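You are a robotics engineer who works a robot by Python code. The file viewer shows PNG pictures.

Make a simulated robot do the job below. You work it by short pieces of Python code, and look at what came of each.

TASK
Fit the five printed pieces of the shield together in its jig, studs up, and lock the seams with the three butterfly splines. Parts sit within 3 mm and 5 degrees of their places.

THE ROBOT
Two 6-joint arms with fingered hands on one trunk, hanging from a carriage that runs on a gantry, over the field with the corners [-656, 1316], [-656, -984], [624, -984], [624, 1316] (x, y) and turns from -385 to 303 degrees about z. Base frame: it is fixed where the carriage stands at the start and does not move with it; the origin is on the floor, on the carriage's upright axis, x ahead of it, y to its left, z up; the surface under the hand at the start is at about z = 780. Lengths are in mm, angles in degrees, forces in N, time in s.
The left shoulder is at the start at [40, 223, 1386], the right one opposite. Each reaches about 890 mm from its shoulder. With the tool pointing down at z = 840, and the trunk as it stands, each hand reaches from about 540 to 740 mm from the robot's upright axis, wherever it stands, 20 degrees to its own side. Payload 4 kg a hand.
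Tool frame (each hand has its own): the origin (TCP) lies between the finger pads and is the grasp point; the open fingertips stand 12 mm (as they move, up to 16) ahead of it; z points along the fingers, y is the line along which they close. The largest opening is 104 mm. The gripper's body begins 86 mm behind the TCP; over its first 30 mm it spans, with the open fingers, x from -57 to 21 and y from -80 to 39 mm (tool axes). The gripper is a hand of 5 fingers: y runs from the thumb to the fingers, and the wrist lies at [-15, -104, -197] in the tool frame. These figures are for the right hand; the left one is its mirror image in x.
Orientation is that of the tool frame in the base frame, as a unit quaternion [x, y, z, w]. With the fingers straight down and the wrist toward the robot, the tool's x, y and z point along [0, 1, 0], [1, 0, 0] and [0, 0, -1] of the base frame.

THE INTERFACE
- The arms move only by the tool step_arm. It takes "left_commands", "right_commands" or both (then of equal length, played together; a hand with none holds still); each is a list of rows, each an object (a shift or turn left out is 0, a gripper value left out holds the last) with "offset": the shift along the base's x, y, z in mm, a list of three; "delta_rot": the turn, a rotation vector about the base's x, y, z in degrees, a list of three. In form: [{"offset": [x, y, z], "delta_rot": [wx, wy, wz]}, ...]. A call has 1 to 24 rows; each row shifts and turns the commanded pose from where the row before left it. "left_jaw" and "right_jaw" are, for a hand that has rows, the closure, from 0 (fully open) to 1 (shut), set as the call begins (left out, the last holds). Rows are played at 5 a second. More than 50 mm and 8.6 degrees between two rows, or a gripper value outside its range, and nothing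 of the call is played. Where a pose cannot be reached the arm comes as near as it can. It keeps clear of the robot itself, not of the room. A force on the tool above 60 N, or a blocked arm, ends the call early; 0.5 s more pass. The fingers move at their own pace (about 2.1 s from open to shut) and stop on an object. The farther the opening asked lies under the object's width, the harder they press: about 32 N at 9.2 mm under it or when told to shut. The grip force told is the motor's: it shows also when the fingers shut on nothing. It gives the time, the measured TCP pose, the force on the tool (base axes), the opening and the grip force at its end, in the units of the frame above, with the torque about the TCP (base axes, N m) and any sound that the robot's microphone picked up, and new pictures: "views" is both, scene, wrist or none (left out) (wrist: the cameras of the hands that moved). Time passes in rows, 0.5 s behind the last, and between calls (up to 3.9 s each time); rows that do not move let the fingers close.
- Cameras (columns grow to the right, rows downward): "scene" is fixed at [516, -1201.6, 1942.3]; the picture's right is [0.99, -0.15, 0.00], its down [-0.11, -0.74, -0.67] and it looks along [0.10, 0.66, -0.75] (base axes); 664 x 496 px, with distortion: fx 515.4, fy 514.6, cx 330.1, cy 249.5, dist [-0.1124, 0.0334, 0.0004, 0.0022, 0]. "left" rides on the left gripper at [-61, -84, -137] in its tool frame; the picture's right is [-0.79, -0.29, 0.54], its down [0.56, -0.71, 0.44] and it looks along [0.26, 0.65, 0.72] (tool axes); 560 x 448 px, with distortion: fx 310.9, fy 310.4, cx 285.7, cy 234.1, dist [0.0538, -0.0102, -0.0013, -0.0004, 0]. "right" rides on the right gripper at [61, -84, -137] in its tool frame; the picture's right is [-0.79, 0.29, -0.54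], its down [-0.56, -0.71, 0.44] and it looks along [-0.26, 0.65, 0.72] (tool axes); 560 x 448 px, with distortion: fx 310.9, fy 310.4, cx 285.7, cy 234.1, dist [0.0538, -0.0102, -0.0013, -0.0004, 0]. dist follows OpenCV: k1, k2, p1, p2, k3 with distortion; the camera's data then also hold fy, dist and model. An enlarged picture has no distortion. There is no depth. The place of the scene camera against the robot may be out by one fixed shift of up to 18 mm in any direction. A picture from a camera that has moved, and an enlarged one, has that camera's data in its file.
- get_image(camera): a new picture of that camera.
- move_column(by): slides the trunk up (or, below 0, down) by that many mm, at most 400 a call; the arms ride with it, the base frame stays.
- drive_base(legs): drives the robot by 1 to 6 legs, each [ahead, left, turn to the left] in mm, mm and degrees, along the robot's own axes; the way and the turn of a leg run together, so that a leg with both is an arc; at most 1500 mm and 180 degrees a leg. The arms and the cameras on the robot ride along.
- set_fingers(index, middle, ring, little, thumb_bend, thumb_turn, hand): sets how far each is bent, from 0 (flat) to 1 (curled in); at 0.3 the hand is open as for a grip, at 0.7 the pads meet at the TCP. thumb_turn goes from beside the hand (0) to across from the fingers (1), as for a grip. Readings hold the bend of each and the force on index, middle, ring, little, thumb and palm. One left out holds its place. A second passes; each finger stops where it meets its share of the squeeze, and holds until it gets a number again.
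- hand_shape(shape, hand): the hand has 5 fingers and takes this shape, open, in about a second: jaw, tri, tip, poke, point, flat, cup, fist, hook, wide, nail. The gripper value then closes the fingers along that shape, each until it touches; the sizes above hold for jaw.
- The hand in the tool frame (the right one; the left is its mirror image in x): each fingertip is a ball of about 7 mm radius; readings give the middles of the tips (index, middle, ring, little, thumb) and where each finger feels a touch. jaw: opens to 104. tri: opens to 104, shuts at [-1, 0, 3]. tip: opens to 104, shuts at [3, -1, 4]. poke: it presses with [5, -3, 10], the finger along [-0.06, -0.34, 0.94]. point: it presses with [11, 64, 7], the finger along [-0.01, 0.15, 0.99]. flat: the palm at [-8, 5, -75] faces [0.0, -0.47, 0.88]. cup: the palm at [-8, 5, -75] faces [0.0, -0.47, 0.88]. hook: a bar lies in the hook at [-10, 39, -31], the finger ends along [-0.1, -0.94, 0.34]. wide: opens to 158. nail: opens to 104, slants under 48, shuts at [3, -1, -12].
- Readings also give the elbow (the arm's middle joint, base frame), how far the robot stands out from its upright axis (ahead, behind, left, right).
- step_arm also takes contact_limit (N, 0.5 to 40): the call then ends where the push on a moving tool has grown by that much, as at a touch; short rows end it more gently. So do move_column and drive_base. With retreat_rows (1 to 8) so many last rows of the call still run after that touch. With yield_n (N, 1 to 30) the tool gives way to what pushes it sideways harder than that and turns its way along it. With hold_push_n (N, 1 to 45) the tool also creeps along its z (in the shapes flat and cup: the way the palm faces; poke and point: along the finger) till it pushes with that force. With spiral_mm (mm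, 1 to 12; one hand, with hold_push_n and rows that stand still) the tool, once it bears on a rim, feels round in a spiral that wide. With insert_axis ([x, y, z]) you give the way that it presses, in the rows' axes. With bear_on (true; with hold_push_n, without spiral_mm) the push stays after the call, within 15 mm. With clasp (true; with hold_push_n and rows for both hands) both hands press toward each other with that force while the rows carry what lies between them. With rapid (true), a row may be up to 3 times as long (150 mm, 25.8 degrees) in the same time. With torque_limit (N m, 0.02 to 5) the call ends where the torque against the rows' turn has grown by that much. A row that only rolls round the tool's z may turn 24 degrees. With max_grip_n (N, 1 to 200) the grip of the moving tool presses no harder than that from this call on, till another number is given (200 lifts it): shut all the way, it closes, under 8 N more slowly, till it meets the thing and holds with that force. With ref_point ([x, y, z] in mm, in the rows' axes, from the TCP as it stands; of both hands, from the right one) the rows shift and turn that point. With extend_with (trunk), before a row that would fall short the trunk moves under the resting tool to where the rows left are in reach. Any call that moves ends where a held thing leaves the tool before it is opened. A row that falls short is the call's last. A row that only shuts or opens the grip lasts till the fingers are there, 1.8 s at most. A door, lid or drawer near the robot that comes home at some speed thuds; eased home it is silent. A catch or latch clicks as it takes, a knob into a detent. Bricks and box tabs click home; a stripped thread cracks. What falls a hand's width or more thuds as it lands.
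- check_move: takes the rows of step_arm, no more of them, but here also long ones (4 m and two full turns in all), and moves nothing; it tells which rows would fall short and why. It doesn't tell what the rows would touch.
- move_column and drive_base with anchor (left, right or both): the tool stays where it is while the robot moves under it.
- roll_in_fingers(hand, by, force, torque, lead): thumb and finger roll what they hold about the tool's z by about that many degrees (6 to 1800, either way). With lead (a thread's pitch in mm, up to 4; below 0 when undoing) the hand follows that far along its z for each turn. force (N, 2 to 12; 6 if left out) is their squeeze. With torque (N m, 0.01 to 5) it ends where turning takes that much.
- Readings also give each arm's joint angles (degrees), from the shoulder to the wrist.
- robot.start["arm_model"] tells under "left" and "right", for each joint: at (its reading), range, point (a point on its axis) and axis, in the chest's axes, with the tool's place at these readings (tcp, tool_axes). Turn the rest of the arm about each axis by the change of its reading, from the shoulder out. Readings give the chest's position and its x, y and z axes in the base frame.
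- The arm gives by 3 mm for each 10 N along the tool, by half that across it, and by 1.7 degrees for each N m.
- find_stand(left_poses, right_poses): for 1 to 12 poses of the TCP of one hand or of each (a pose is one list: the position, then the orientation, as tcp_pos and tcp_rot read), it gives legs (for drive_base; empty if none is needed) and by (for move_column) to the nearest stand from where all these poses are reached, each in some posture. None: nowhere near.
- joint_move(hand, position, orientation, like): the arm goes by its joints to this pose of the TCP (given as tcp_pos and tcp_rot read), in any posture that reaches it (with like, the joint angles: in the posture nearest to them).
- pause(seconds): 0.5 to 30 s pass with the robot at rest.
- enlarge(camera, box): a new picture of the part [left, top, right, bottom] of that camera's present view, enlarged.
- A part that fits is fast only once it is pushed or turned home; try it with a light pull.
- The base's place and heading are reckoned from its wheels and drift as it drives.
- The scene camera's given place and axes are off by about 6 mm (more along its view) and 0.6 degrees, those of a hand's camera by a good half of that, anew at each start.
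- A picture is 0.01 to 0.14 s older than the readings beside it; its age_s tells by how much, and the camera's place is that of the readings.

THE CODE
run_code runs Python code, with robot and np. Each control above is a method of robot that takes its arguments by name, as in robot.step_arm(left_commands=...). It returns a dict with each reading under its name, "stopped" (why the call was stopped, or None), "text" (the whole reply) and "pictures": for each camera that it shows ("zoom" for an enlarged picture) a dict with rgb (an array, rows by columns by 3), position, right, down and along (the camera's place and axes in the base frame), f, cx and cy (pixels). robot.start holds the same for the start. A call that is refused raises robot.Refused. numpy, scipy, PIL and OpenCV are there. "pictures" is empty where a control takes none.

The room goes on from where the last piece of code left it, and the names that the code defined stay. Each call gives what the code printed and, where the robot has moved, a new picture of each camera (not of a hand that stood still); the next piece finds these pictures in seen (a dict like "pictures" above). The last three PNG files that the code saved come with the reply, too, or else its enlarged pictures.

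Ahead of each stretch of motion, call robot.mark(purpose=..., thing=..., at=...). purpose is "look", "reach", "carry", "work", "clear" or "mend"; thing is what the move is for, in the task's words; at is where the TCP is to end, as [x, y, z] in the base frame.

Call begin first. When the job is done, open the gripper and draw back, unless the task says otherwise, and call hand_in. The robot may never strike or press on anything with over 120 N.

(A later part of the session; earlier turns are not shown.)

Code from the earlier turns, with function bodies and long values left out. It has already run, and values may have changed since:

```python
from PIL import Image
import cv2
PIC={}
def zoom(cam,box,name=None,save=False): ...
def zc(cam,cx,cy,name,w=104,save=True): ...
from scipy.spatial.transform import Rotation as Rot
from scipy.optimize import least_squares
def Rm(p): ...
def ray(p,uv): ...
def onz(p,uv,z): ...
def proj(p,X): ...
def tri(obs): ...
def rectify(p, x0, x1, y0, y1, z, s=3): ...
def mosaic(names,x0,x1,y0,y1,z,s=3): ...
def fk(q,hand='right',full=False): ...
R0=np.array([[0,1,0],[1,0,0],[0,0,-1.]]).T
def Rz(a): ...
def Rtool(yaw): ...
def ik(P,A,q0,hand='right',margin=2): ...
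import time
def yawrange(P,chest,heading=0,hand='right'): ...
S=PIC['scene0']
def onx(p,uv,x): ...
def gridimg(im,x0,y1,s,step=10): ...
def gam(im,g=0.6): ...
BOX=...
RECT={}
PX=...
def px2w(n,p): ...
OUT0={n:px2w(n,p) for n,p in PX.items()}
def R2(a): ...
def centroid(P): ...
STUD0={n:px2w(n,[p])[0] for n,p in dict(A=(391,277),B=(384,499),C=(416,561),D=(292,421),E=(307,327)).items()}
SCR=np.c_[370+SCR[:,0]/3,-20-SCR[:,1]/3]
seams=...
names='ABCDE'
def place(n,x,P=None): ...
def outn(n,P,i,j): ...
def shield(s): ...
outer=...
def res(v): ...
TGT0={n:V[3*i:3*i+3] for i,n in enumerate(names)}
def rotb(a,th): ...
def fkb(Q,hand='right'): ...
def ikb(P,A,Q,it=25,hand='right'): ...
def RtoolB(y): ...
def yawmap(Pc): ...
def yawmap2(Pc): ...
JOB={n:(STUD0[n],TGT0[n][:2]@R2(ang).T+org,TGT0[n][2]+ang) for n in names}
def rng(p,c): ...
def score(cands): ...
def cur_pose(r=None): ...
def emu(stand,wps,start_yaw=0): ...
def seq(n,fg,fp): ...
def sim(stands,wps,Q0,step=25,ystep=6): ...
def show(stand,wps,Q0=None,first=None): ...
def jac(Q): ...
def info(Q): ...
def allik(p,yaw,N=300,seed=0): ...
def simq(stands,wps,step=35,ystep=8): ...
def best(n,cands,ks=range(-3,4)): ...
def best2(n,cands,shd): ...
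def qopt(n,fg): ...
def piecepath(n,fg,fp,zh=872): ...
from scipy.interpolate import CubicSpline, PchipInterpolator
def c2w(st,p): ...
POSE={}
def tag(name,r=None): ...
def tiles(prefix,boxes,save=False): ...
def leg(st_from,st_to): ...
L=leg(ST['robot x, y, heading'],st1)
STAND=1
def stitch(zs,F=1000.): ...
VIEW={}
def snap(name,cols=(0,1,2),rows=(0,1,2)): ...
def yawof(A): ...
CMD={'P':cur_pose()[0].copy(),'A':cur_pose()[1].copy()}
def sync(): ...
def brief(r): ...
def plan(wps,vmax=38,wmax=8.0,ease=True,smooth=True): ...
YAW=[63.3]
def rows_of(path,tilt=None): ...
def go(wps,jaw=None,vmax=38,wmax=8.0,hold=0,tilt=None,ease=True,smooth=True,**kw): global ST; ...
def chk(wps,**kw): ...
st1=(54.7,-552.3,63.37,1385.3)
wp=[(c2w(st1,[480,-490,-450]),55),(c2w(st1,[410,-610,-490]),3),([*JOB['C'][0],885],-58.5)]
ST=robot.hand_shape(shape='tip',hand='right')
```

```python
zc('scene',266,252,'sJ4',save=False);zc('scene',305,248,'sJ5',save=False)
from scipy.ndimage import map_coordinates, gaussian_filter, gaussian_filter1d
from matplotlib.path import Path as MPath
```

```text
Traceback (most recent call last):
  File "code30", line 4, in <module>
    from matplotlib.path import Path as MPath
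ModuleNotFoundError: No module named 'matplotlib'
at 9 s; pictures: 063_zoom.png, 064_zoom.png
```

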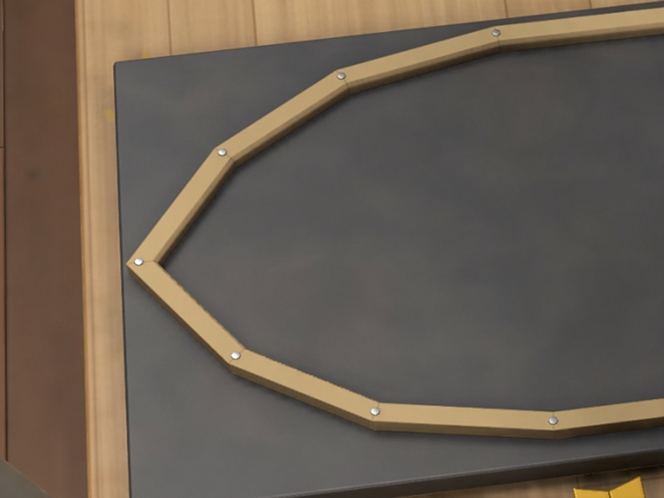

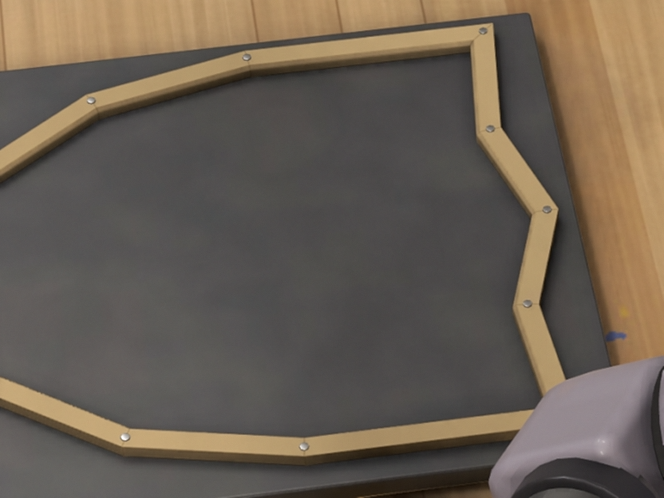

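```python
def samp(p,X):
    sh=X.shape[:-1];uv=proj(p,X.reshape(-1,3))
    if 'fl' not in p: p['fl']=p['rgb'].astype(np.float32)
    o=np.stack([map_coordinates(p['fl'][...,c],[uv[:,1],uv[:,0]],order=1,cval=0) for c in range(3)],-1)
    return o.reshape(sh+(3,))
def gness(c): return (c[...,0]-c[...,2])/(c[...,0]+c[...,2]+15)
def find_edges(p,X,Nn,rg=2.0,w=1.2,gin=0.2,gout=-0.15):
    st=0.1;t=np.arange(-rg-w,rg+w+st/2,st);k=int(round(w/st))
    c=samp(p,X[:,None]+t[None,:,None]*Nn[:,None]);g=gness(c);d=c[...,0]-c[...,2]
    d=gaussian_filter1d(d,1.5,axis=1)
    out=np.full(len(X),np.nan)
    for i in range(len(X)):
        okk=np.where((g[i,:-2*k]>gin)&(g[i,2*k:]<gout))[0]
        if not len(okk): continue
        grp=np.split(okk,np.where(np.diff(okk)>1)[0]+1)
        gp=min(grp,key=lambda a:abs(t[int(a.mean())+k]))
        if len(gp)<4: continue
        m=int(gp.mean())+k
        a,b=d[i,m-k],d[i,m+k];seg=(d[i,m-k:m+k+1]-b)/(a-b)
        if c[i,m+k].sum()<40: continue
        j=np.where((seg[:-1]>=.5)&(seg[1:]<.5))[0]
        if len(j)!=1: continue
        j=j[0];out[i]=t[m-k+j]+st*(seg[j]-.5)/(seg[j]-seg[j+1])
    return out
GM={}
vis=[]
for n in names:
    im=RECT[n].astype(np.float32);g=gaussian_filter(gness(im),1.0)
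    pm=np.zeros(g.shape,np.uint8);cv2.fillPoly(pm,[np.array(PX[n],np.int32)],1)
    b=BOX[n];sc_=((STUD0[n][0]-b[0])*5,(b[3]-STUD0[n][1])*5)
    dist=cv2.distanceTransform(pm,cv2.DIST_L2,5)
    m=((g>0.05)&(pm>0)).astype(np.uint8)
    pts=[];nrm=[]
    for c in cv2.findContours(m,cv2.RETR_LIST,cv2.CHAIN_APPROX_NONE)[0]:
        c=c[:,0].astype(float)
        if len(c)<60: continue
        cs=gaussian_filter1d(c,4,axis=0,mode='wrap');tg=np.roll(cs,-3,0)-np.roll(cs,3,0);tg/=np.linalg.norm(tg,axis=1,keepdims=True)
        cur=np.abs(tg[:,0]*np.roll(tg,8,0)[:,1]-tg[:,1]*np.roll(tg,8,0)[:,0])+np.abs(tg[:,0]*np.roll(tg,-8,0)[:,1]-tg[:,1]*np.roll(tg,-8,0)[:,0])
        for i in range(0,len(c),8 if n!='E' else 3):
            q=cs[i];nn=np.array([tg[i,1],-tg[i,0]])
            if map_coordinates(g,[[q[1]+5*nn[1]],[q[0]+5*nn[0]]],order=1)[0]>0: nn=-nn
            if dist[int(q[1]),int(q[0])]<6 or cur[i]>(0.4 if n!='E' else 0.9): continue
            if min(np.hypot(q[0]-sc_[0],q[1]-sc_[1]),np.hypot(q[0]-sc_[0]-5,q[1]-sc_[1]+42))<56: continue
            pts.append(q);nrm.append([nn[0],-nn[1],0])
    X=np.c_[px2w(n,pts),np.full(len(pts),801.)];Nn=np.array(nrm)
    t=find_edges(PIC['s'+n],X,Nn,1.0);k=~np.isnan(t)
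    X=X[k]+t[k,None]*Nn[k];Nn=Nn[k]
    GM[n]=dict(uv=proj(PIC['s'+n],X),N=Nn);print(n,len(X),np.nanmean(t),np.nanstd(t))
    v=gam(RECT[n]).copy()
    for x,nn in zip(X,Nn):
        u=(int((x[0]-b[0])*5),int((b[3]-x[1])*5));cv2.line(v,u,(int(u[0]+8*nn[0]),int(u[1]-8*nn[1])),(255,0,0),2)
    vis.append(cv2.resize(v,(int(v.shape[1]*400/v.shape[0]),400)))
Image.fromarray(np.hstack(vis)).save('v.png')
def find_screw(p,X,rg=3.0):
    s=8;t=np.arange(-rg-4,rg+4,1/s);gx_,gy_=np.meshgrid(t,t)
    c=samp(p,np.stack([X[0]+gx_,X[1]+gy_,np.full(gx_.shape,X[2])],-1))
    if (c.sum(-1)<10).any(): return None
    g=gness(c).astype(np.float32)
    rr=np.hypot(*np.meshgrid(np.arange(-28,29)/s,np.arange(-28,29)/s))
    K=(rr<1.9)/(rr<1.9).sum()-((rr>2.5)&(rr<3.4))/((rr>2.5)&(rr<3.4)).sum()
    r=-cv2.filter2D(g,-1,K.astype(np.float32));r[np.hypot(gx_,gy_)>rg]=-1
    j,i=np.unravel_index(r.argmax(),r.shape)
    d=np.hypot(gx_-t[i],gy_-t[j]);ring=g[(d>2.6)&(d<3.4)];bg=np.median(ring);fg=np.median(g[d<1.5])
    if bg<0.12 or bg-fg<0.08 or np.percentile(ring,10)<bg-0.08: return None
    w=np.clip(((bg-g)/(bg-fg)-0.25)*2,0,1)*(d<3.0)
    return np.array([X[0]+(w*gx_).sum()/w.sum(),X[1]+(w*gy_).sum()/w.sum(),X[2]])
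# screws in shield order: TL,1,2,3,tip,5,6,7,TR,9,peak,11
Sx=onz(PIC['sJ4'],[(138,261.5),(235.5,355.5),(375,411.5)],805)[:,:2]
S12=np.array([SCR[0],SCR[1],SCR[2],SCR[3],Sx[0],Sx[1],Sx[2],SCR[4],SCR[5],SCR[6],SCR[7],SCR[8]])
SOBS=[]
for nm in ['sJ1','sJ2','sJ3','sJ4','sJ5']:
    for i,q in enumerate(S12):
        f=find_screw(PIC[nm],np.r_[q,805.],2)
        if f is not None: SOBS.append((nm,i,proj(PIC[nm],f)[0]))
for i in range(12): print(i,[onz(PIC[nm],uv,805)[0,:2].round(2).tolist() for nm,j,uv in SOBS if j==i])
```

```text
A 357 -0.045766791957780426 0.03254420496753648
B 392 -0.033639104219139356 0.030757747056403127
C 330 -0.04275991074540519 0.02714878619256399
code31:38: RuntimeWarning: invalid value encountered in divide
  cs=gaussian_filter1d(c,4,axis=0,mode='wrap');tg=np.roll(cs,-3,0)-np.roll(cs,3,0);tg/=np.linalg.norm(tg,axis=1,keepdims=True)
D 301 -0.06135644939711669 0.026867044817582512
E 114 -0.05916544767336448 0.06825893714362918
0 [[684.86, -46.42], [684.62, -46.39]]
1 [[566.88, -47.46], [566.72, -47.43], [566.74, -47.49], [566.84, -47.48], [566.78, -47.46]]
2 [[488.91, -65.86], [488.92, -65.93], [489.04, -65.93], [488.99, -65.85]]
3 [[429.3, -108.53], [429.33, -108.59], [429.35, -108.62]]
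4 [[388.03, -172.7], [388.05, -172.83]]
5 [[429.87, -236.23]]
6 [[489.79, -277.86], [489.77, -277.56]]
7 [[567.74, -294.69], [567.57, -294.69], [567.72, -294.91], [567.62, -294.65]]
8 [[685.58, -293.73]]
9 [[678.68, -226.68], [678.45, -226.58]]
10 [[696.99, -170.03], [696.76, -169.93]]
11 [[678.36, -113.57], [678.07, -113.62]]
at 9 s; pictures: v.png
```

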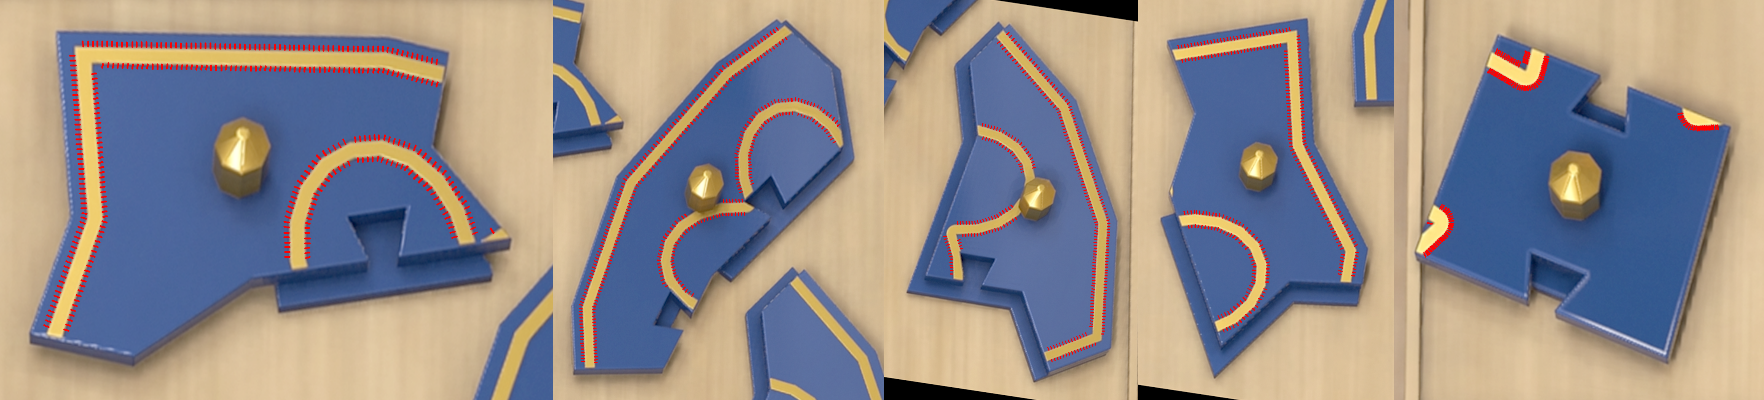

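```python
PAR={};PRI={}
def addp(k,v,sig,mu=None):
    PAR[k]=np.array(v,float).ravel();PRI[k]=(PAR[k].copy() if mu is None else np.array(mu,float),np.ones(len(PAR[k]))*np.array(sig,float))
addp('sc',np.zeros(6),[12,12,12,.5,.5,.5]);addp('hc',np.zeros(6),[3,3,3,.35,.35,.35])
addp('zt',[801],10);addp('zs',[805],10);addp('scr',S12,50);addp('st0',np.zeros(3),[6,6,.6])
def rv(w): return cv2.Rodrigues(np.radians(np.array(w,float)))[0]
def orth(M): u,_,v=np.linalg.svd(M);return u@v
def standT(par,s):
    k='st%d'%s
    if k not in par: return np.eye(3),np.zeros(3)
    R=Rz(par[k][2]);c=np.array([560,-350,0.]);return R,c-R@c+np.r_[par[k][:2],0]
def toolW(par,v):
    w=VIEW[v];R,t=standT(par,w['stand']);e=par.get('v:'+v,np.zeros(6))
    return R@(w['P']+e[:3])+t,R@rv(e[3:])@w['A']
def cam(par,nm):
    p=PIC[nm];q={k:p[k] for k in p if k in('f','cx','cy','fy','dist','rgb','fl')}
    if 'Ro' not in p: p['Ro']=orth(Rm(p))
    if nm in VIEW:
        w=VIEW[nm];P,A=toolW(par,nm);h=par['hc']
        pos=P+A@(MOUNT[0]+MOUNT[1]@h[:3]);R=A@MOUNT[1]@rv(h[3:])
    else:
        pos=np.array(p['position'])+par['sc'][:3];R=p['Ro']@rv(par['sc'][3:])
    q.update(position=pos,right=R[:,0],down=R[:,1],along=R[:,2]);return q
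# nominal mount from the readings
ms=[(VIEW[v]['A'].T@(PIC[v]['position']-VIEW[v]['P']),VIEW[v]['A'].T@Rm(PIC[v])) for v in VIEW]
for m in ms: print(m[0],Rot.from_matrix(m[1]).as_rotvec(degrees=True))
MOUNT=(np.mean([m[0] for m in ms],0),orth(np.mean([m[1] for m in ms],0)))
def refit_view(v):
    # tool pose from the picture's own camera data (finer rounding than the quaternion)
    A=orth(Rm(PIC[v]))@MOUNT[1].T;VIEW[v]['A']=A;VIEW[v]['P']=PIC[v]['position']-A@MOUNT[0]
STUV={n:proj(PIC['s'+n],np.r_[STUD0[n],801.]) for n in names}
OUV={n:proj(PIC['s'+n],np.c_[OUT0[n],np.full(len(OUT0[n]),801.)]) for n in names}
def model(par,n):
    c=cam(par,'s'+n);z=par['zt'][0];o=onz(c,STUV[n],z)[0]
    return o,onz(c,GM[n]['uv'],z)-o
def outline(par,n):
    c=cam(par,'s'+n);z=par['zt'][0];return onz(c,OUV[n],z)-onz(c,STUV[n],z)[0]
def ppose(par,n,state,v,o=None):
    if state=='tray': return (model(par,n)[0] if o is None else o),np.eye(3)
    e=par[state];R=rv([e[3],e[4],0])@Rz(e[5])
    if state.startswith('h:'):
        P,A=toolW(par,v);B=A@R0.T;return P+B@e[:3],B@R
    return e[:3].copy(),R
GOBS={};HS={}
def gres(par,v,n,ob,mod=None,c=None):
    o,L=model(par,n) if mod is None else mod;c=cam(par,v) if c is None else c
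    t,R=ppose(par,n,ob['state'],v,o);d=ray(c,ob['uv'])@R;oo=(c['position']-t)@R
    q=oo+d*(-oo[2]/d[:,2])[:,None]
    return ((q-L[ob['i']])*GM[n]['N'][ob['i']]).sum(1)
def allres(par,keys,report=False):
    r=[(par[k]-PRI[k][0])/PRI[k][1] for k in keys]
    cams={};mods={n:model(par,n) for n in names}
    def C(v):
        if v not in cams: cams[v]=cam(par,v)
        return cams[v]
    S_=par['scr'].reshape(-1,2);by={}
    for nm,i,uv in SOBS: by.setdefault(nm,[]).append((i,uv))
    for nm,l in by.items():
        e=onz(C(nm),[u for _,u in l],par['zs'][0])[:,:2]-S_[[i for i,_ in l]];r.append(e.ravel()/(0.25 if nm not in VIEW else 0.15))
        if report and nm in VIEW: print('screws',nm,len(l),'rms %.2f'%np.sqrt((e**2).mean()),end='; ')
    for (v,n),ob in GOBS.items():
        e=gres(par,v,n,ob,mods[n],C(v));r.append(np.clip(e,-.5,.5)/(0.12*np.sqrt(max(1,len(e)/25)))+0.5*(e-np.clip(e,-.5,.5)))
        if report: print(v,n,len(e),'rms %.2f'%np.sqrt((e**2).mean()),end='; ')
    for f in EXTRA: r.append(f(par))
    if report: print()
    return np.concatenate(r)
EXTRA=[]
COV={}
def solve(keys=None,report=True,it=3):
    keys=list(PAR) if keys is None else keys
    sz=[len(PAR[k]) for k in keys];ix=np.r_[0,np.cumsum(sz)]
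    def un(x):
        p=dict(PAR);p.update({k:x[ix[i]:ix[i+1]] for i,k in enumerate(keys)});return p
    x=np.concatenate([PAR[k] for k in keys])
    for _ in range(it):
        r0=allres(un(x),keys);J=np.empty((len(r0),len(x)))
        for j in range(len(x)):
            xx=x.copy();xx[j]+=1e-3;J[:,j]=(allres(un(xx),keys)-r0)/1e-3
        H=J.T@J;dx=-np.linalg.solve(H,J.T@r0)
        for a in (1,.5,.25,.1):
            if (allres(un(x+a*dx),keys)**2).sum()<(r0**2).sum(): x=x+a*dx;break
        if np.abs(dx).max()<0.01:break
    PAR.update(un(x));sd=np.sqrt(np.diag(np.linalg.inv(H)))
    for i,k in enumerate(keys): COV[k]=sd[ix[i]:ix[i+1]]
    if report: allres(PAR,keys,True)
def coarse(v,n,state,rg=12,st=0.75):
    c=cam(PAR,v);o,L=model(PAR,n);t,R=ppose(PAR,n,state,v,o);k=slice(None,None,3 if n!='E' else 1)
    X=L[k]@R.T+t;Nn=GM[n]['N'][k]@R.T
    g=np.arange(-rg,rg+.1,st);D=np.array([[a,b,0] for a in g for b in g])
    gi=gness(samp(c,X[None]+D[:,None]-1.5*Nn));go_=gness(samp(c,X[None]+D[:,None]+1.5*Nn))
    s=((gi>0.3)&(go_<-0.15)).sum(1).astype(float);s=gaussian_filter(s.reshape(len(g),-1),1).ravel()
    return D[s.argmax()],s.max()
def measure(v,n,state='tray',rg=2.0,crs=0):
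    if 'fl' not in PIC[v]: PIC[v]['fl']=PIC[v]['rgb'].astype(np.float32)
    c=cam(PAR,v);o,L=model(PAR,n);t,R=ppose(PAR,n,state,v,o)
    X=L@R.T+t;Nn=GM[n]['N']@R.T
    if crs:
        d,s=coarse(v,n,state,crs);X=X+d;print('coarse',v,n,d,round(s))
    e=find_edges(c,X,Nn,rg,gin=0.28);k=~np.isnan(e)
    if k.sum()<12: GOBS.pop((v,n),None);return 0
    GOBS[(v,n)]=dict(state=state,i=np.where(k)[0],uv=proj(c,X[k]+e[k,None]*Nn[k]));return k.sum()
def screws(v,rg=3,shift=(0,0)):
    global SOBS
    if 'fl' not in PIC[v]: PIC[v]['fl']=PIC[v]['rgb'].astype(np.float32)
    SOBS=[s for s in SOBS if s[0]!=v];c=cam(PAR,v);out=[]
    for i,q in enumerate(PAR['scr'].reshape(-1,2)):
        X=np.r_[q+shift,PAR['zs']]
        if (X-c['position'])@c['along']<30: continue
        f=find_screw(c,X,rg)
        if f is not None: SOBS.append((v,i,proj(c,f)[0]));out.append((i,(f-X)[:2].round(1).tolist()))
    return out
def addview(v): refit_view(v);addp('v:'+v,np.zeros(6),[.25,.25,.25,.06,.06,.06])
for v in VIEW: addview(v)
print(screws('v0',9));print(screws('v1',9))
for v,n in [('v0','A'),('v0','B'),('v0','D'),('v1','A'),('v2','C')]: print(measure(v,n,crs=14))
```

```text
[  61.61  -86.81 -135.79] [-35.19  47.62 140.84]
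[  61.83  -84.1  -137.34] [-35.03  47.32 140.77]
[  61.39  -84.62 -137.53] [-34.96  47.21 140.95]
[(7, [-4.5, -5.8]), (8, [-6.0, -6.5]), (9, [-5.1, -6.8]), (10, [-4.9, -7.5])]
[]
coarse v0 A [-5. -5.  0.] 97
357
coarse v0 B [-7.25 -5.    0.  ] 95
369
coarse v0 D [-6.5 -2.   0. ] 41
146
coarse v1 A [-8.   -7.25  0.  ] 40
149
coarse v2 C [-5.   -4.25  0.  ] 77
265
at 9 s; pictures: none, as the robot has not moved
```

```python
MOUNT=(np.array([61.3,-84.3,-137.2]),orth(np.mean([m[1] for m in ms],0)))
RAW={'v0':POSE['rA'][:2],'v2':cur_pose()}
RAW['v1']=(np.array([676.8,-375.1,1022.0]),Rot.from_quat([0.231,0.973,0.001,0.0]).as_matrix())
def refit_view(v):
    A=orth(Rm(PIC[v]))@MOUNT[1].T;P=PIC[v]['position']-A@MOUNT[0]
    if v not in RAW: RAW[v]=(VIEW[v]['P'],VIEW[v]['A'])
    P0,A0=RAW[v];print(v,'cam-tcp',P-P0,Rot.from_matrix(A@A0.T).as_rotvec(degrees=True))
    VIEW[v]['A']=orth(A+A0);VIEW[v]['P']=(P+P0)/2
def addview(v): refit_view(v);addp('v:'+v,np.zeros(6),[.6,.6,.6,.12,.12,.12])
for v in VIEW: addview(v)
t0=time.time();solve(it=5)
print(screws('v0',3));print(screws('v1',4))
for v,n in list(GOBS)+[('v0','E'),('v1','B')]: measure(v,n)
solve(it=5);print(time.time()-t0)
def showpar(keys=None):
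    for k in (keys or PAR):
        if k!='scr': print(k,PAR[k],'+-',COV.get(k))
showpar()
for n in names: print(n,model(PAR,n)[0])
```

```text
v0 cam-tcp [-2.1   0.17 -1.09] [-0.02 -0.2  -0.06]
v1 cam-tcp [-0.46  0.43  0.09] [-0.06 -0.    0.09]
v2 cam-tcp [-0.23  0.69  0.06] [ 0.15  0.03 -0.03]
screws v0 4 rms 0.06; v0 A 357 rms 0.13; v0 B 369 rms 0.32; v0 D 146 rms 0.10; v1 A 149 rms 0.16; v2 C 265 rms 0.13; 
[(6, [-0.1, -0.0]), (7, [0.0, -0.1]), (8, [-0.1, -0.0]), (9, [0.0, 0.0]), (10, [0.0, 0.1]), (11, [0.1, 0.3])]
[(0, [0.3, 2.7]), (1, [-0.7, 2.6]), (2, [-1.3, 2.4]), (7, [-0.4, 0.3]), (8, [0.3, 0.3]), (9, [0.1, 0.7]), (10, [0.3, 1.1]), (11, [0.2, 1.6])]
screws v0 6 rms 0.07; screws v1 8 rms 0.04; v0 A 357 rms 0.13; v0 B 372 rms 0.29; v0 D 146 rms 0.10; v1 A 152 rms 0.16; v2 C 266 rms 0.12; v0 E 44 rms 0.07; v1 B 72 rms 0.07; 
3.3012447357177734
sc [  4.     6.33 -11.58  -0.28  -0.24   0.22] +- [3.27 3.45 4.87 0.04 0.18 0.2 ]
hc [ 1.73  0.09  0.37 -0.27  0.14 -0.27] +- [1.61 1.39 2.01 0.16 0.14 0.2 ]
zt [801.5] +- [3.14]
zs [805.51] +- [3.13]
st0 [ 0.92 -0.79  0.02] +- [1.95 1.82 0.15]
v:v0 [ 0.01 -0.01  0.09 -0.05 -0.03 -0.  ] +- [0.6  0.6  0.41 0.09 0.08 0.12]
v:v1 [ 0.03  0.02 -0.25 -0.02  0.04  0.08] +- [0.6  0.6  0.41 0.08 0.09 0.09]
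v:v2 [-0.04 -0.01  0.19  0.01  0.02 -0.08] +- [0.6  0.6  0.54 0.1  0.12 0.09]
A [ 584.05 -434.23  801.5 ]
B [ 710.79 -493.19  801.5 ]
C [ 776.27 -628.59  801.5 ]
D [ 599.07 -615.2   801.5 ]
E [ 444.05 -665.15  801.5 ]
at 9 s; pictures: none, as the robot has not moved
```

```python
PIN=np.array([3.35,-1.0,3.5]);PANG=12.4
def w2o(P,yaw=0):
    R,t=standT(PAR,STAND);return R.T@(np.array(P,float)-t),yaw-(PAR['st%d'%STAND][2] if 'st%d'%STAND in PAR else 0)
def tcp_for(pt,yaw,pin=None): return np.array(pt,float)-Rtool(yaw)@(PIN if pin is None else pin)
def overlay(v,items,crop=None,scale=1,name='v.png',save=True):
    c=cam(PAR,v);im=gam(PIC[v]['rgb'],0.8).copy()
    for X,col,closed in items:
        uv=(proj(c,X)*16).astype(np.int32)
        if len(uv)==1: cv2.circle(im,tuple(int(a) for a in uv[0]),48,col,-1,cv2.LINE_AA,4)
        else: cv2.polylines(im,[uv],closed,col,1,cv2.LINE_AA,4)
    if crop: im=im[crop[1]:crop[3],crop[0]:crop[2]]
    if scale!=1: im=cv2.resize(im,None,fx=scale,fy=scale,interpolation=cv2.INTER_AREA if scale<1 else cv2.INTER_CUBIC)
    if save: Image.fromarray(im).save(name)
    return im
def ball(v,X,r=7):
    c=cam(PAR,v);d=X-c['position'];d/=np.linalg.norm(d);a=np.cross(d,[0,0,1]);a/=np.linalg.norm(a);b=np.cross(d,a)
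    th=np.linspace(0,6.283,30);return X+r*(np.cos(th)[:,None]*a+np.sin(th)[:,None]*b)
ROT={n:JOB[n][2] for n in names}
def pitems(v,n,state):
    t,R=ppose(PAR,n,state,v);th=np.radians(np.arange(8)*45-TGT0[n][2]);oc=9.2*np.c_[np.cos(th),np.sin(th),0*th]
    return [(outline(PAR,n)@R.T+t,(0,255,0),True),(oc@R.T+t,(255,0,0),True),((oc+[0,0,12])@R.T+t,(255,0,255),True),(np.array([[0,0,18.4]])@R.T+t,(255,0,0),True)]
def fitems(v):
    P,A=toolW(PAR,v);return [(ball(v,P+A@np.array(ST['right_fingertips'][i])),(0,255,255),True) for i in (0,4)]
im1=overlay('v2',pitems('v2','C','tray')+fitems('v2'),crop=(600,720,1100,1250),save=False)
oC=model(PAR,'C')[0];yg=-58.5-PANG
print(tcp_for(oC+[0,0,8],yg))
chk([(tcp_for(oC+[0,0,8],yg),yg),(tcp_for(oC+[0,0,72],yg),yg),([470,-216,872],145.7)])
robot.mark(purpose='reach',thing='tip piece of the shield',at=[float(a) for a in tcp_for(oC+[0,0,8],yg)])
go([(tcp_for(oC+[0,0,34],yg),yg)],jaw=0.68,vmax=20,wmax=5)
print(ST['right_fingertips'])
def look(v,pieces=(),scr=False,crs=0,rows=(1,2),cols=(0,1)):
    snap(v,cols,rows);addview(v)
    if scr: print(screws(v,3))
    for n,s in pieces: measure(v,n,s,crs=crs)
look('v3',[('C','tray')],crs=5)
solve();measure('v3','C');solve();showpar(['hc','zt','v:v3']);print(model(PAR,'C')[0])
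im2=overlay('v3',pitems('v3','C','tray')+fitems('v3'),crop=(600,720,1100,1250),save=False)
Image.fromarray(np.hstack([im1,im2])).save('v.png')
```

```text
[ 773.43 -630.63  813.  ]
33 rows
every row is in reach
t 10.2 P [ 773.6 -629.8  839.3] yaw -71.00 tilt 0.16 F [0.0, 0.2, 0.3] T [-0.05, -0.02, 0.02] w 34.9 gf 0.0 stop None chestz 1385.3
   ["right joints allow a turn about the tool's z of: [50.0, -110.0]"]
[[8.2, 23.3, 3.9], [-10.0, -3.9, -47.1], [-25.4, -7.2, -54.8], [-41.4, -10.5, -61.6], [-0.4, -24.7, 3.4]]
v3 cam-tcp [ 0.58  0.35 -0.94] [-0.18  0.07  0.16]
coarse v3 C [-0.5  -1.25  0.  ] 73
screws v0 6 rms 0.07; screws v1 8 rms 0.04; v0 A 357 rms 0.13; v0 B 372 rms 0.29; v0 D 146 rms 0.10; v1 A 152 rms 0.16; v2 C 266 rms 0.12; v0 E 44 rms 0.07; v1 B 72 rms 0.07; v3 C 240 rms 0.12; 
screws v0 6 rms 0.07; screws v1 8 rms 0.04; v0 A 357 rms 0.13; v0 B 372 rms 0.29; v0 D 146 rms 0.10; v1 A 152 rms 0.16; v2 C 266 rms 0.12; v0 E 44 rms 0.07; v1 B 72 rms 0.07; v3 C 240 rms 0.10; 
hc [ 1.58  0.2   0.1  -0.31  0.16 -0.26] +- [1.57 1.31 1.98 0.12 0.11 0.15]
zt [801.2] +- [2.91]
v:v3 [ 0.15  0.64  0.17  0.03  0.02 -0.03] +- [0.45 0.46 0.49 0.1  0.11 0.08]
[ 775.99 -629.1   801.2 ]
at 10 s; pictures: scene, right, v.png
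```

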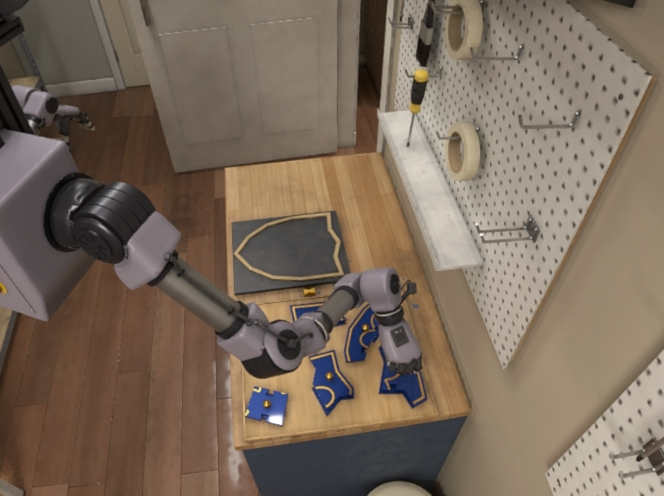

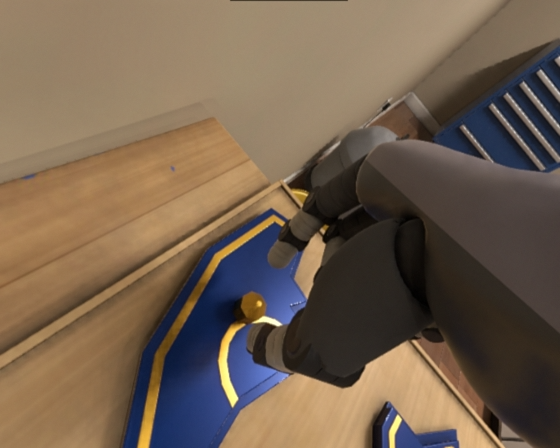

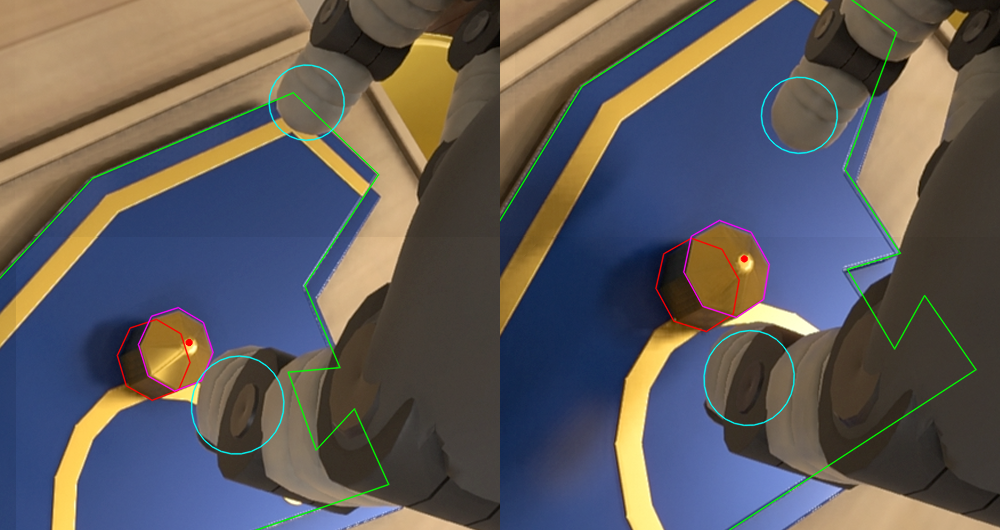

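```python
def descend(path,limit=2.0,**kw):
    global ST
    rows,P,A=rows_of(np.array(path,float),kw.pop('tilt',None))
    ST=robot.step_arm(right_commands=rows,contact_limit=limit,**kw);brief(ST)
    if ST['stopped']:
        z=cur_pose()[0][2];CMD['P']=np.r_[P[:2],z];CMD['A']=A.copy()
    else: CMD['P']=P.copy();CMD['A']=A.copy()
    YAW[0]=path[-1][3]
    return ST['stopped']
oC=model(PAR,'C')[0];T=tcp_for(oC+[0,0,8],yg)
e=toolW(PAR,'v3')[0]-CMD['P'];print('tracking error',e)
T[:2]-=0.7*e[:2]
zs_=[834,829,824,820,817,815.5,814,813,812,811,810,809,808,807]
descend([[T[0],T[1],z,yg] for z in zs_],2.0)
print(ST['right_finger forces'],ST['right_fingertips'])
look('v4',[('C','tray')],crs=4);solve();showpar(['hc','zt','v:v4']);print(model(PAR,'C')[0],toolW(PAR,'v4')[0])
overlay('v4',pitems('v4','C','tray')+fitems('v4'),crop=(600,720,1200,1250));
```

```text
tracking error [ 0.61  1.65 -0.  ]
t 13.5 P [ 772.4 -631.6  810.4] yaw -71.00 tilt 0.00 F [-0.4, 0.1, 2.4] T [-0.01, -0.02, -0.01] w 32.3 gf 0.0 stop stopped in row 14 (right hand): the force on the tool changed by as much as was asked; the commanded pose now lies on the row's line, as far along as the tool got chestz 1385.3
   ["right joints allow a turn about the tool's z of: [40.0, -100.0]", "stopped in row 14 (right hand): the force on the tool changed by as much as was asked; the commanded pose now lies on the row's line, as far along as the tool got"]
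[2.3, 0.0, 0.1, 0.0, 0.0, 0.0] [[7.4, 22.4, 5.3], [-10.0, -3.9, -47.1], [-25.4, -7.2, -54.8], [-41.4, -10.5, -61.6], [-0.4, -24.7, 3.4]]
v4 cam-tcp [ 1.27 -0.54  0.4 ] [-0.13  0.14  0.13]
coarse v4 C [ 0.5  -0.25  0.  ] 70
screws v0 6 rms 0.07; screws v1 8 rms 0.04; v0 A 357 rms 0.13; v0 B 372 rms 0.29; v0 D 146 rms 0.10; v1 A 152 rms 0.16; v2 C 266 rms 0.12; v0 E 44 rms 0.08; v1 B 72 rms 0.07; v3 C 240 rms 0.10; v4 C 227 rms 0.09; 
hc [ 1.66  0.21  0.1  -0.32  0.15 -0.26] +- [1.57 1.3  2.   0.15 0.13 0.19]
zt [800.98] +- [2.83]
v:v4 [-0.25  0.19  0.13  0.03  0.01  0.03] +- [0.36 0.39 0.45 0.1  0.11 0.07]
[ 776.07 -629.29  800.98] [ 772.79 -631.68  810.73]
at 14 s; pictures: scene, right, v.png
```

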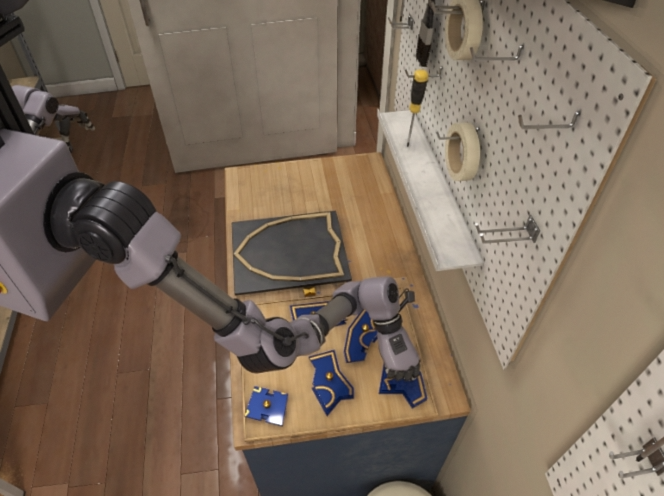

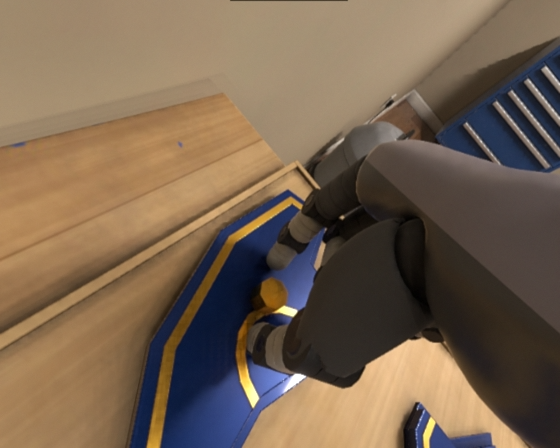

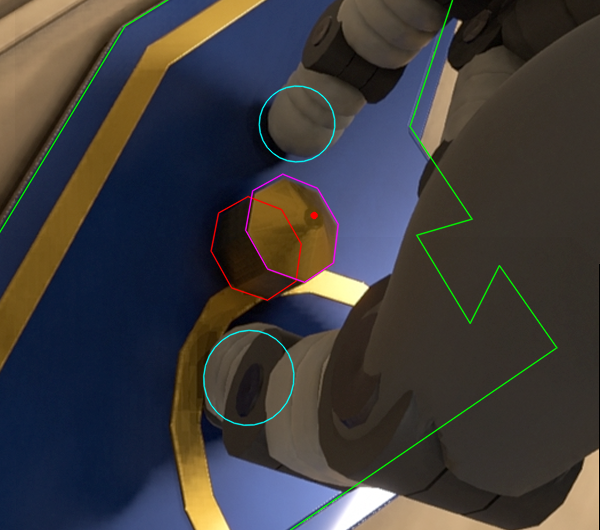

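```python
EXTRA.append(lambda par:np.array([(toolW(par,'v4')[0][2]-par['zt'][0]-10.9)/0.6]))
def grip(dp=(0,0,0),force=18,n=4):
    global ST
    ST=robot.step_arm(right_commands=[dict(offset=[float(a) for a in dp])]+[dict(offset=[0,0,0])]*n,right_jaw=1.0,max_grip_n=force)
    CMD['P']=CMD['P']+np.array(dp);brief(ST);print(ST['right_finger forces'],ST['right_fingertips'][0],ST['right_fingertips'][4])
grip((0.3,0.3,1.4))
def newhold(n,key,v,frm='tray'):
    t,R=ppose(PAR,n,frm,v);P,A=toolW(PAR,v);B=A@R0.T
    Rr=B.T@R;yaw=np.degrees(np.arctan2(Rr[1,0],Rr[0,0]))
    addp(key,np.r_[B.T@(t-P),0,0,yaw],[5,5,5,5,5,10])
look('v5');newhold('C','h:C5','v5');print(PAR['h:C5'])
measure('v5','C','h:C5',crs=4);solve();measure('v5','C','h:C5');solve()
showpar(['hc','zt','h:C5']);print(model(PAR,'C')[0],ppose(PAR,'C','h:C5','v5')[0])
overlay('v5',pitems('v5','C','h:C5')+fitems('v5'),crop=(600,720,1200,1250));
```

```text
t 15.0 P [ 772.9 -632.   812.2] yaw -71.00 tilt 0.11 F [0.2, -0.1, -0.1] T [0.0, 0.02, 0.02] w 15.7 gf 17.9 stop None chestz 1385.3
   ["right joints allow a turn about the tool's z of: [40.0, -100.0]"]
[15.0, 0.0, 0.0, 0.1, 15.0, 0.0] [6.4, 11.1, 2.5] [-2.4, -14.8, 2.4]
v5 cam-tcp [-0.19  0.58 -1.75] [0.05 0.1  0.08]
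[ -1.21   3.9  -10.34   0.     0.    70.96]
coarse v5 C [-4. -4.  0.] 23
screws v0 6 rms 0.07; screws v1 8 rms 0.04; v0 A 357 rms 0.13; v0 B 372 rms 0.29; v0 D 146 rms 0.10; v1 A 152 rms 0.16; v2 C 266 rms 0.12; v0 E 44 rms 0.07; v1 B 72 rms 0.07; v3 C 240 rms 0.10; v4 C 227 rms 0.09; v5 C 105 rms 0.95; 
screws v0 6 rms 0.07; screws v1 8 rms 0.04; v0 A 357 rms 0.13; v0 B 372 rms 0.29; v0 D 146 rms 0.10; v1 A 152 rms 0.16; v2 C 266 rms 0.12; v0 E 44 rms 0.07; v1 B 72 rms 0.07; v3 C 240 rms 0.10; v4 C 227 rms 0.09; v5 C 118 rms 0.86; 
hc [ 0.33  1.82  1.84 -0.27  0.11 -0.34] +- [0.64 0.71 0.73 0.15 0.13 0.19]
zt [798.97] +- [0.71]
h:C5 [ -1.64   2.23 -12.76   0.26  -2.01  78.88] +- [0.73 0.83 0.73 1.13 0.51 0.26]
[ 775.88 -628.84  798.97] [ 774.34 -629.43  798.56]
at 15 s; pictures: scene, right, v.png
```

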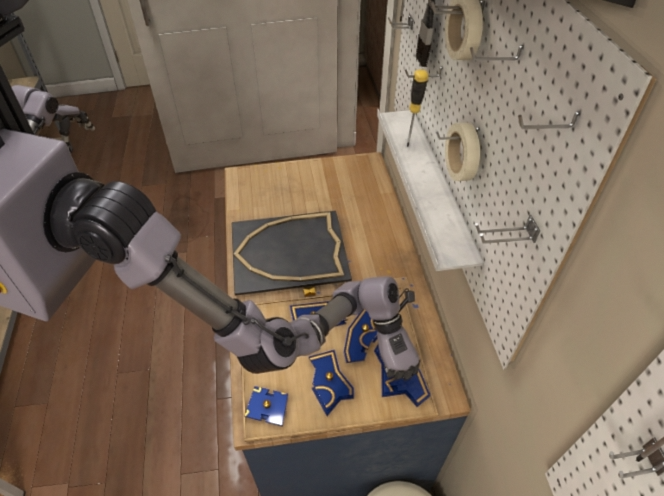

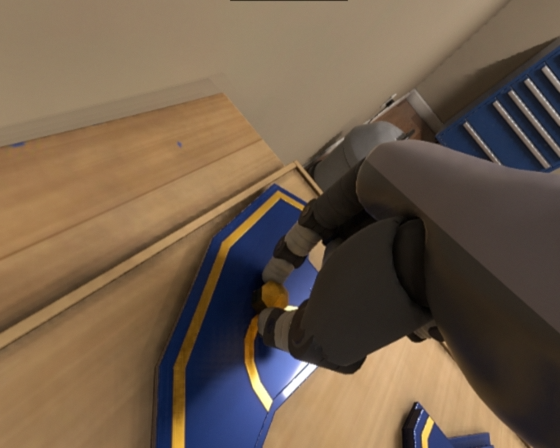

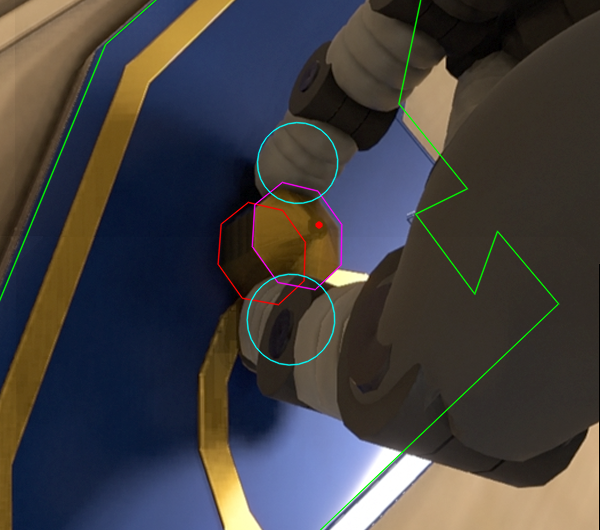

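```python
def coarse_state(v,n,state,rg=4,ar=15,ast=1.0):
    if 'fl' not in PIC[v]: PIC[v]['fl']=PIC[v]['rgb'].astype(np.float32)
    y0=PAR[state][5];best=None
    for da in np.arange(-ar,ar+.1,ast):
        PAR[state][5]=y0+da;d,s=coarse(v,n,state,rg,1.0)
        if best is None or s>best[0]: best=(s,da,d)
    PAR[state][5]=y0+best[1];d=best[2]
    if state.startswith('h:'): P,A=toolW(PAR,v);d=(A@R0.T).T@d
    PAR[state][:3]+=d;print('coarse',state,best)
def fitstate(v,n,state,rg=4,ar=15,extra=()):
    GOBS.pop((v,n),None)
    coarse_state(v,n,state,rg,ar)
    for r_ in (2.5,2,1.5):
        measure(v,n,state,r_);solve([state,*extra],False,4)
    e=gres(PAR,v,n,GOBS[(v,n)]);print(state,PAR[state],len(e),'rms %.2f'%np.sqrt((e**2).mean()))
PAR['h:C5'][3:5]=0
fitstate('v5','C','h:C5');solve()
showpar(['hc','zt','h:C5']);print(model(PAR,'C')[0],ppose(PAR,'C','h:C5','v5')[0])
overlay('v5',pitems('v5','C','h:C5')+fitems('v5'),crop=(400,560,1200,1440));
```

```text
coarse h:C5 (np.float64(62.784664051424244), np.float64(0.0), array([0., 1., 0.]))
h:C5 [ -2.55   2.57 -12.5    0.09  -0.18  79.09] 237 rms 0.11
screws v0 6 rms 0.07; screws v1 8 rms 0.04; v0 A 357 rms 0.13; v0 B 372 rms 0.29; v0 D 146 rms 0.10; v1 A 152 rms 0.16; v2 C 266 rms 0.12; v0 E 44 rms 0.08; v1 B 72 rms 0.07; v3 C 240 rms 0.10; v4 C 227 rms 0.09; v5 C 237 rms 0.11; 
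hc [ 1.08  0.64  0.84 -0.31  0.14 -0.26] +- [0.66 0.75 0.76 0.15 0.13 0.19]
zt [799.89] +- [0.74]
h:C5 [ -2.01   2.66 -11.25   0.11  -0.18  79.09] +- [0.65 0.74 0.77 0.4  0.2  0.11]
[ 776.1  -629.31  799.89] [ 774.63 -628.94  800.07]
at 15 s; pictures: v.png
```

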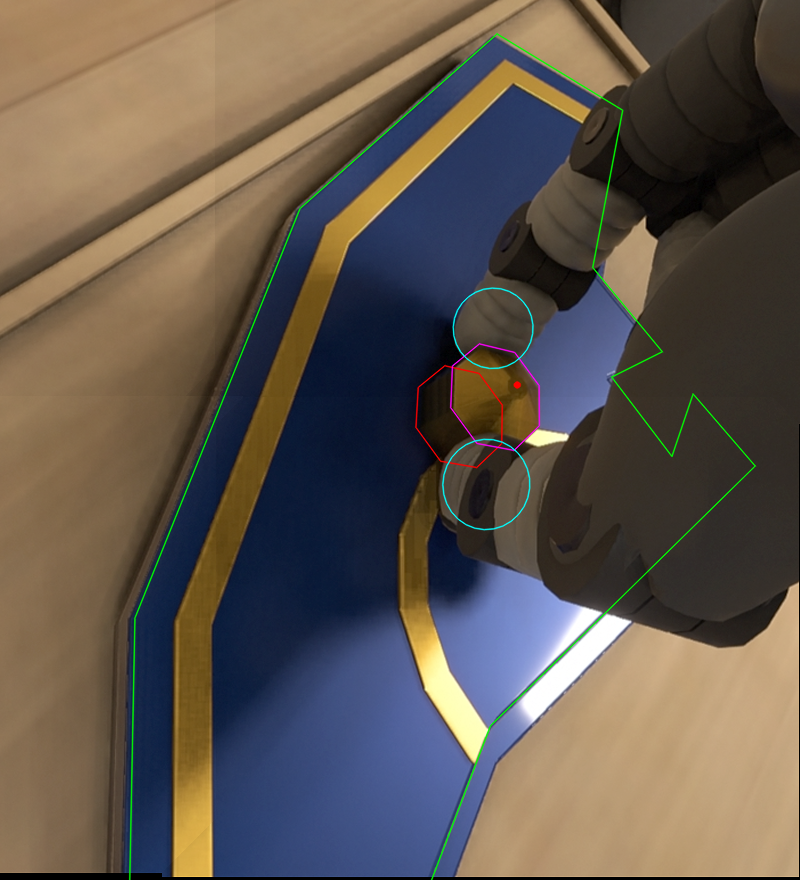

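```python
def offs(Pg,d):
    # inward offset of a counter-clockwise polygon
    e=np.roll(Pg,-1,0)-Pg;e/=np.linalg.norm(e,axis=1,keepdims=True);n=np.c_[-e[:,1],e[:,0]];m=np.roll(n,1,0)
    return Pg+d*(n+m)/(1+(n*m).sum(1))[:,None]
def sdist(Pg,X):
    e=np.roll(Pg,-1,0)-Pg;l=np.linalg.norm(e,axis=1);e=e/l[:,None];n=np.c_[-e[:,1],e[:,0]]
    D=X[:,None]-Pg[None];t=(D*e).sum(2);h=(D*n).sum(2)
    d=np.hypot(h,np.maximum(0,np.maximum(-t,t-l)));j=d.argmin(1)
    return h[np.arange(len(X)),j],n[j]
def assemble(verbose=True):
    S_=PAR['scr'].reshape(-1,2)
    f=lambda v:(shield(v[3:])@R2(v[2]).T+v[:2]-S_).ravel()
    s=least_squares(f,np.r_[563,-178,0.5,123,-78,105,-138,64,-179,110,56,129,118]);jig=s.x;Sh=shield(jig[3:])
    OL={n:outline(PAR,n)[:,:2] for n in names};GL={n:model(PAR,n)[1][:,:2] for n in names}
    sel={}
    for n in 'ABCD':
        X=GL[n]@R2(TGT0[n][2]).T+TGT0[n][:2];h,nn=sdist(Sh,X);dot=((GM[n]['N'][:,:2]@R2(TGT0[n][2]).T)*nn).sum(1)
        sel[n]=(np.where((h<22)&(dot<-.97))[0],np.where((h<22)&(dot>.97))[0])
    def res2(v):
        X={n:v[3*i:3*i+3] for i,n in enumerate(names)};g,d0,d1,d2=v[15:];So=offs(Sh,d0)
        P={n:OL[n]@R2(X[n][2]).T+X[n][:2] for n in names};r=[]
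        for a,i,j,b,k,l in seams:
            nn=outn(a,P[a],i,j);r+=[(P[b][k]-P[a][i])@nn-g,(P[b][l]-P[a][j])@nn-g]
        for n,i,s_,t in outer:
            if t is None: r+=list(P[n][i]-So[s_])
            else:
                d=So[t]-So[s_];d/=np.linalg.norm(d);q=P[n][i]-So[s_];r.append(d[0]*q[1]-d[1]*q[0])
        for n in 'ABCD':
            G_=GL[n]@R2(X[n][2]).T+X[n][:2]
            r+=list(0.7*(sdist(Sh,G_[sel[n][0]])[0]-d1))+list(0.7*(sdist(Sh,G_[sel[n][1]])[0]-d2))
        return np.array(r)
    s2=least_squares(res2,np.r_[np.concatenate([TGT0[n] for n in names]),1.6,8,13,18],loss='soft_l1',f_scale=0.3)
    T_={n:s2.x[3*i:3*i+3] for i,n in enumerate(names)}
    if verbose: print('jig',jig,'rms',np.sqrt((s.fun**2).mean()).round(2),'\ngap,offsets',s2.x[15:],'\nseams',s2.fun[:24],'\ngold rms',np.sqrt((s2.fun[56:]**2).mean()).round(2))
    return jig,T_
JIG,TL=assemble()
def target(n):
    return TL[n][:2]@R2(JIG[2]).T+JIG[:2],TL[n][2]+JIG[2]
for n in names: print(n,TL[n],target(n))
def tool_for(n,state,xy,yawp,z,near):
    """tool pose (world, upright) that puts the held piece's origin at xy,z with yaw yawp"""
    e=PAR[state];y=yawp-e[5];y+=360*round((near-y)/360)
    return np.r_[xy,z]-Rz(y)@e[:3],y
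xy,yp=target('C');Pt,yt=tool_for('C','h:C5',xy,yp,805,140);print(Pt,yt,PAR['zs'])
P0=CMD['P'].copy()
wp=[(P0+[0,0,25],yg),(P0+[-12,10,62],yg+6),(np.r_[(P0[:2]+Pt[:2])/2+[10,5],882],(yg+yt)/2),(Pt+[10,-12,58],yt-6),(Pt+[0,0,30],yt)]
chk(wp)
```

```text
jig [ 563.12 -184.19    0.15  121.63  -76.84  104.27 -135.93   62.82 -177.02  109.6    55.53  127.83  116.15] rms 0.04 
gap,offsets [ 1.11  7.75 12.8  18.  ] 
seams [-0.38 -0.28 -0.64 -0.62 -0.11 -0.25 -0.04 -0.29  0.47  0.54  0.56  0.46  0.29 -0.06  0.02  0.37  0.03  0.22  0.06 -1.    0.06 -0.49  0.09  0.34] 
gold rms 0.06
A [ 47.65 -70.14 181.38] (array([ 610.95, -254.21]), np.float64(181.5227237361101))
B [-43.92  63.95 -35.77] (array([ 519.04, -120.36]), np.float64(-35.61903535079012))
C [ -88.76  -38.52 -143.79] (array([ 474.46, -222.94]), np.float64(-143.64290711545524))
D [72.89 44.05 -8.7 ] (array([ 635.9 , -139.96]), np.float64(-8.55620708023124))
E [ -7.79  -3.28 211.25] (array([ 555.34, -187.49]), np.float64(211.39633762478545))
[ 474.79 -219.62  816.25] 137.27190052289703 [803.91]
29 rows
every row is in reach
at 15 s; pictures: scene
```

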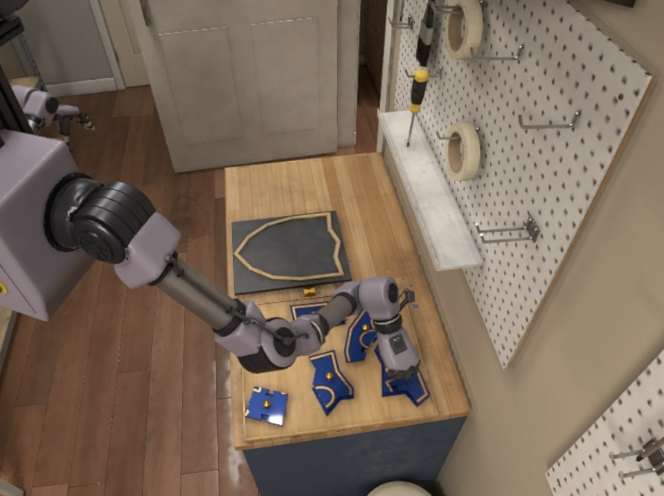

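```python
robot.mark(purpose='carry',thing='tip piece of the shield',at=[float(a) for a in Pt])
go([(P0+[0,0,22],yg),(P0+[-8,8,55],yg+3)],vmax=16)
print(ST['right_finger forces'])
def holdlook(v,n,prev,scr=False,others=(),rg=3,ar=3,full=True,rows=(1,2)):
    look(v,others,scr=scr,rows=rows);key='h:%s%s'%(n,v[1:]);addp(key,PAR[prev],[5,5,5,5,5,10])
    fitstate(v,n,key,rg,ar)
    if full: solve(report=False);print(key,PAR[key],'+-',COV[key],'view',PAR['v:'+v])
    return key
k=holdlook('v6','C','h:C5')
overlay('v6',pitems('v6','C',k),crop=(30,560,1200,1440),scale=.7);
```

```text
t 16.3 P [ 764.5 -624.2  867.9] yaw -67.85 tilt 0.23 F [-0.1, 0.7, -0.7] T [0.0, -0.02, -0.01] w 13.8 gf 17.1 stop None chestz 1385.3
   ["right joints allow a turn about the tool's z of: [80.0, -90.0]"]
[16.6, 0.0, 0.0, 0.0, 16.6, 0.0]
v6 cam-tcp [ 0.78  1.5  -0.19] [ 0.07 -0.09  0.17]
coarse h:C6 (np.float64(62.20793817406206), np.float64(1.0), array([0., 0., 0.]))
h:C6 [ -1.76   2.69 -11.35  -0.25   0.51  80.  ] 231 rms 0.09
h:C6 [ -1.78   2.68 -11.35  -0.25   0.51  80.  ] +- [0.66 0.73 0.77 0.38 0.2  0.11] view [ 0.  0.  0. -0. -0.  0.]
at 16 s; pictures: scene, right, v.png
```

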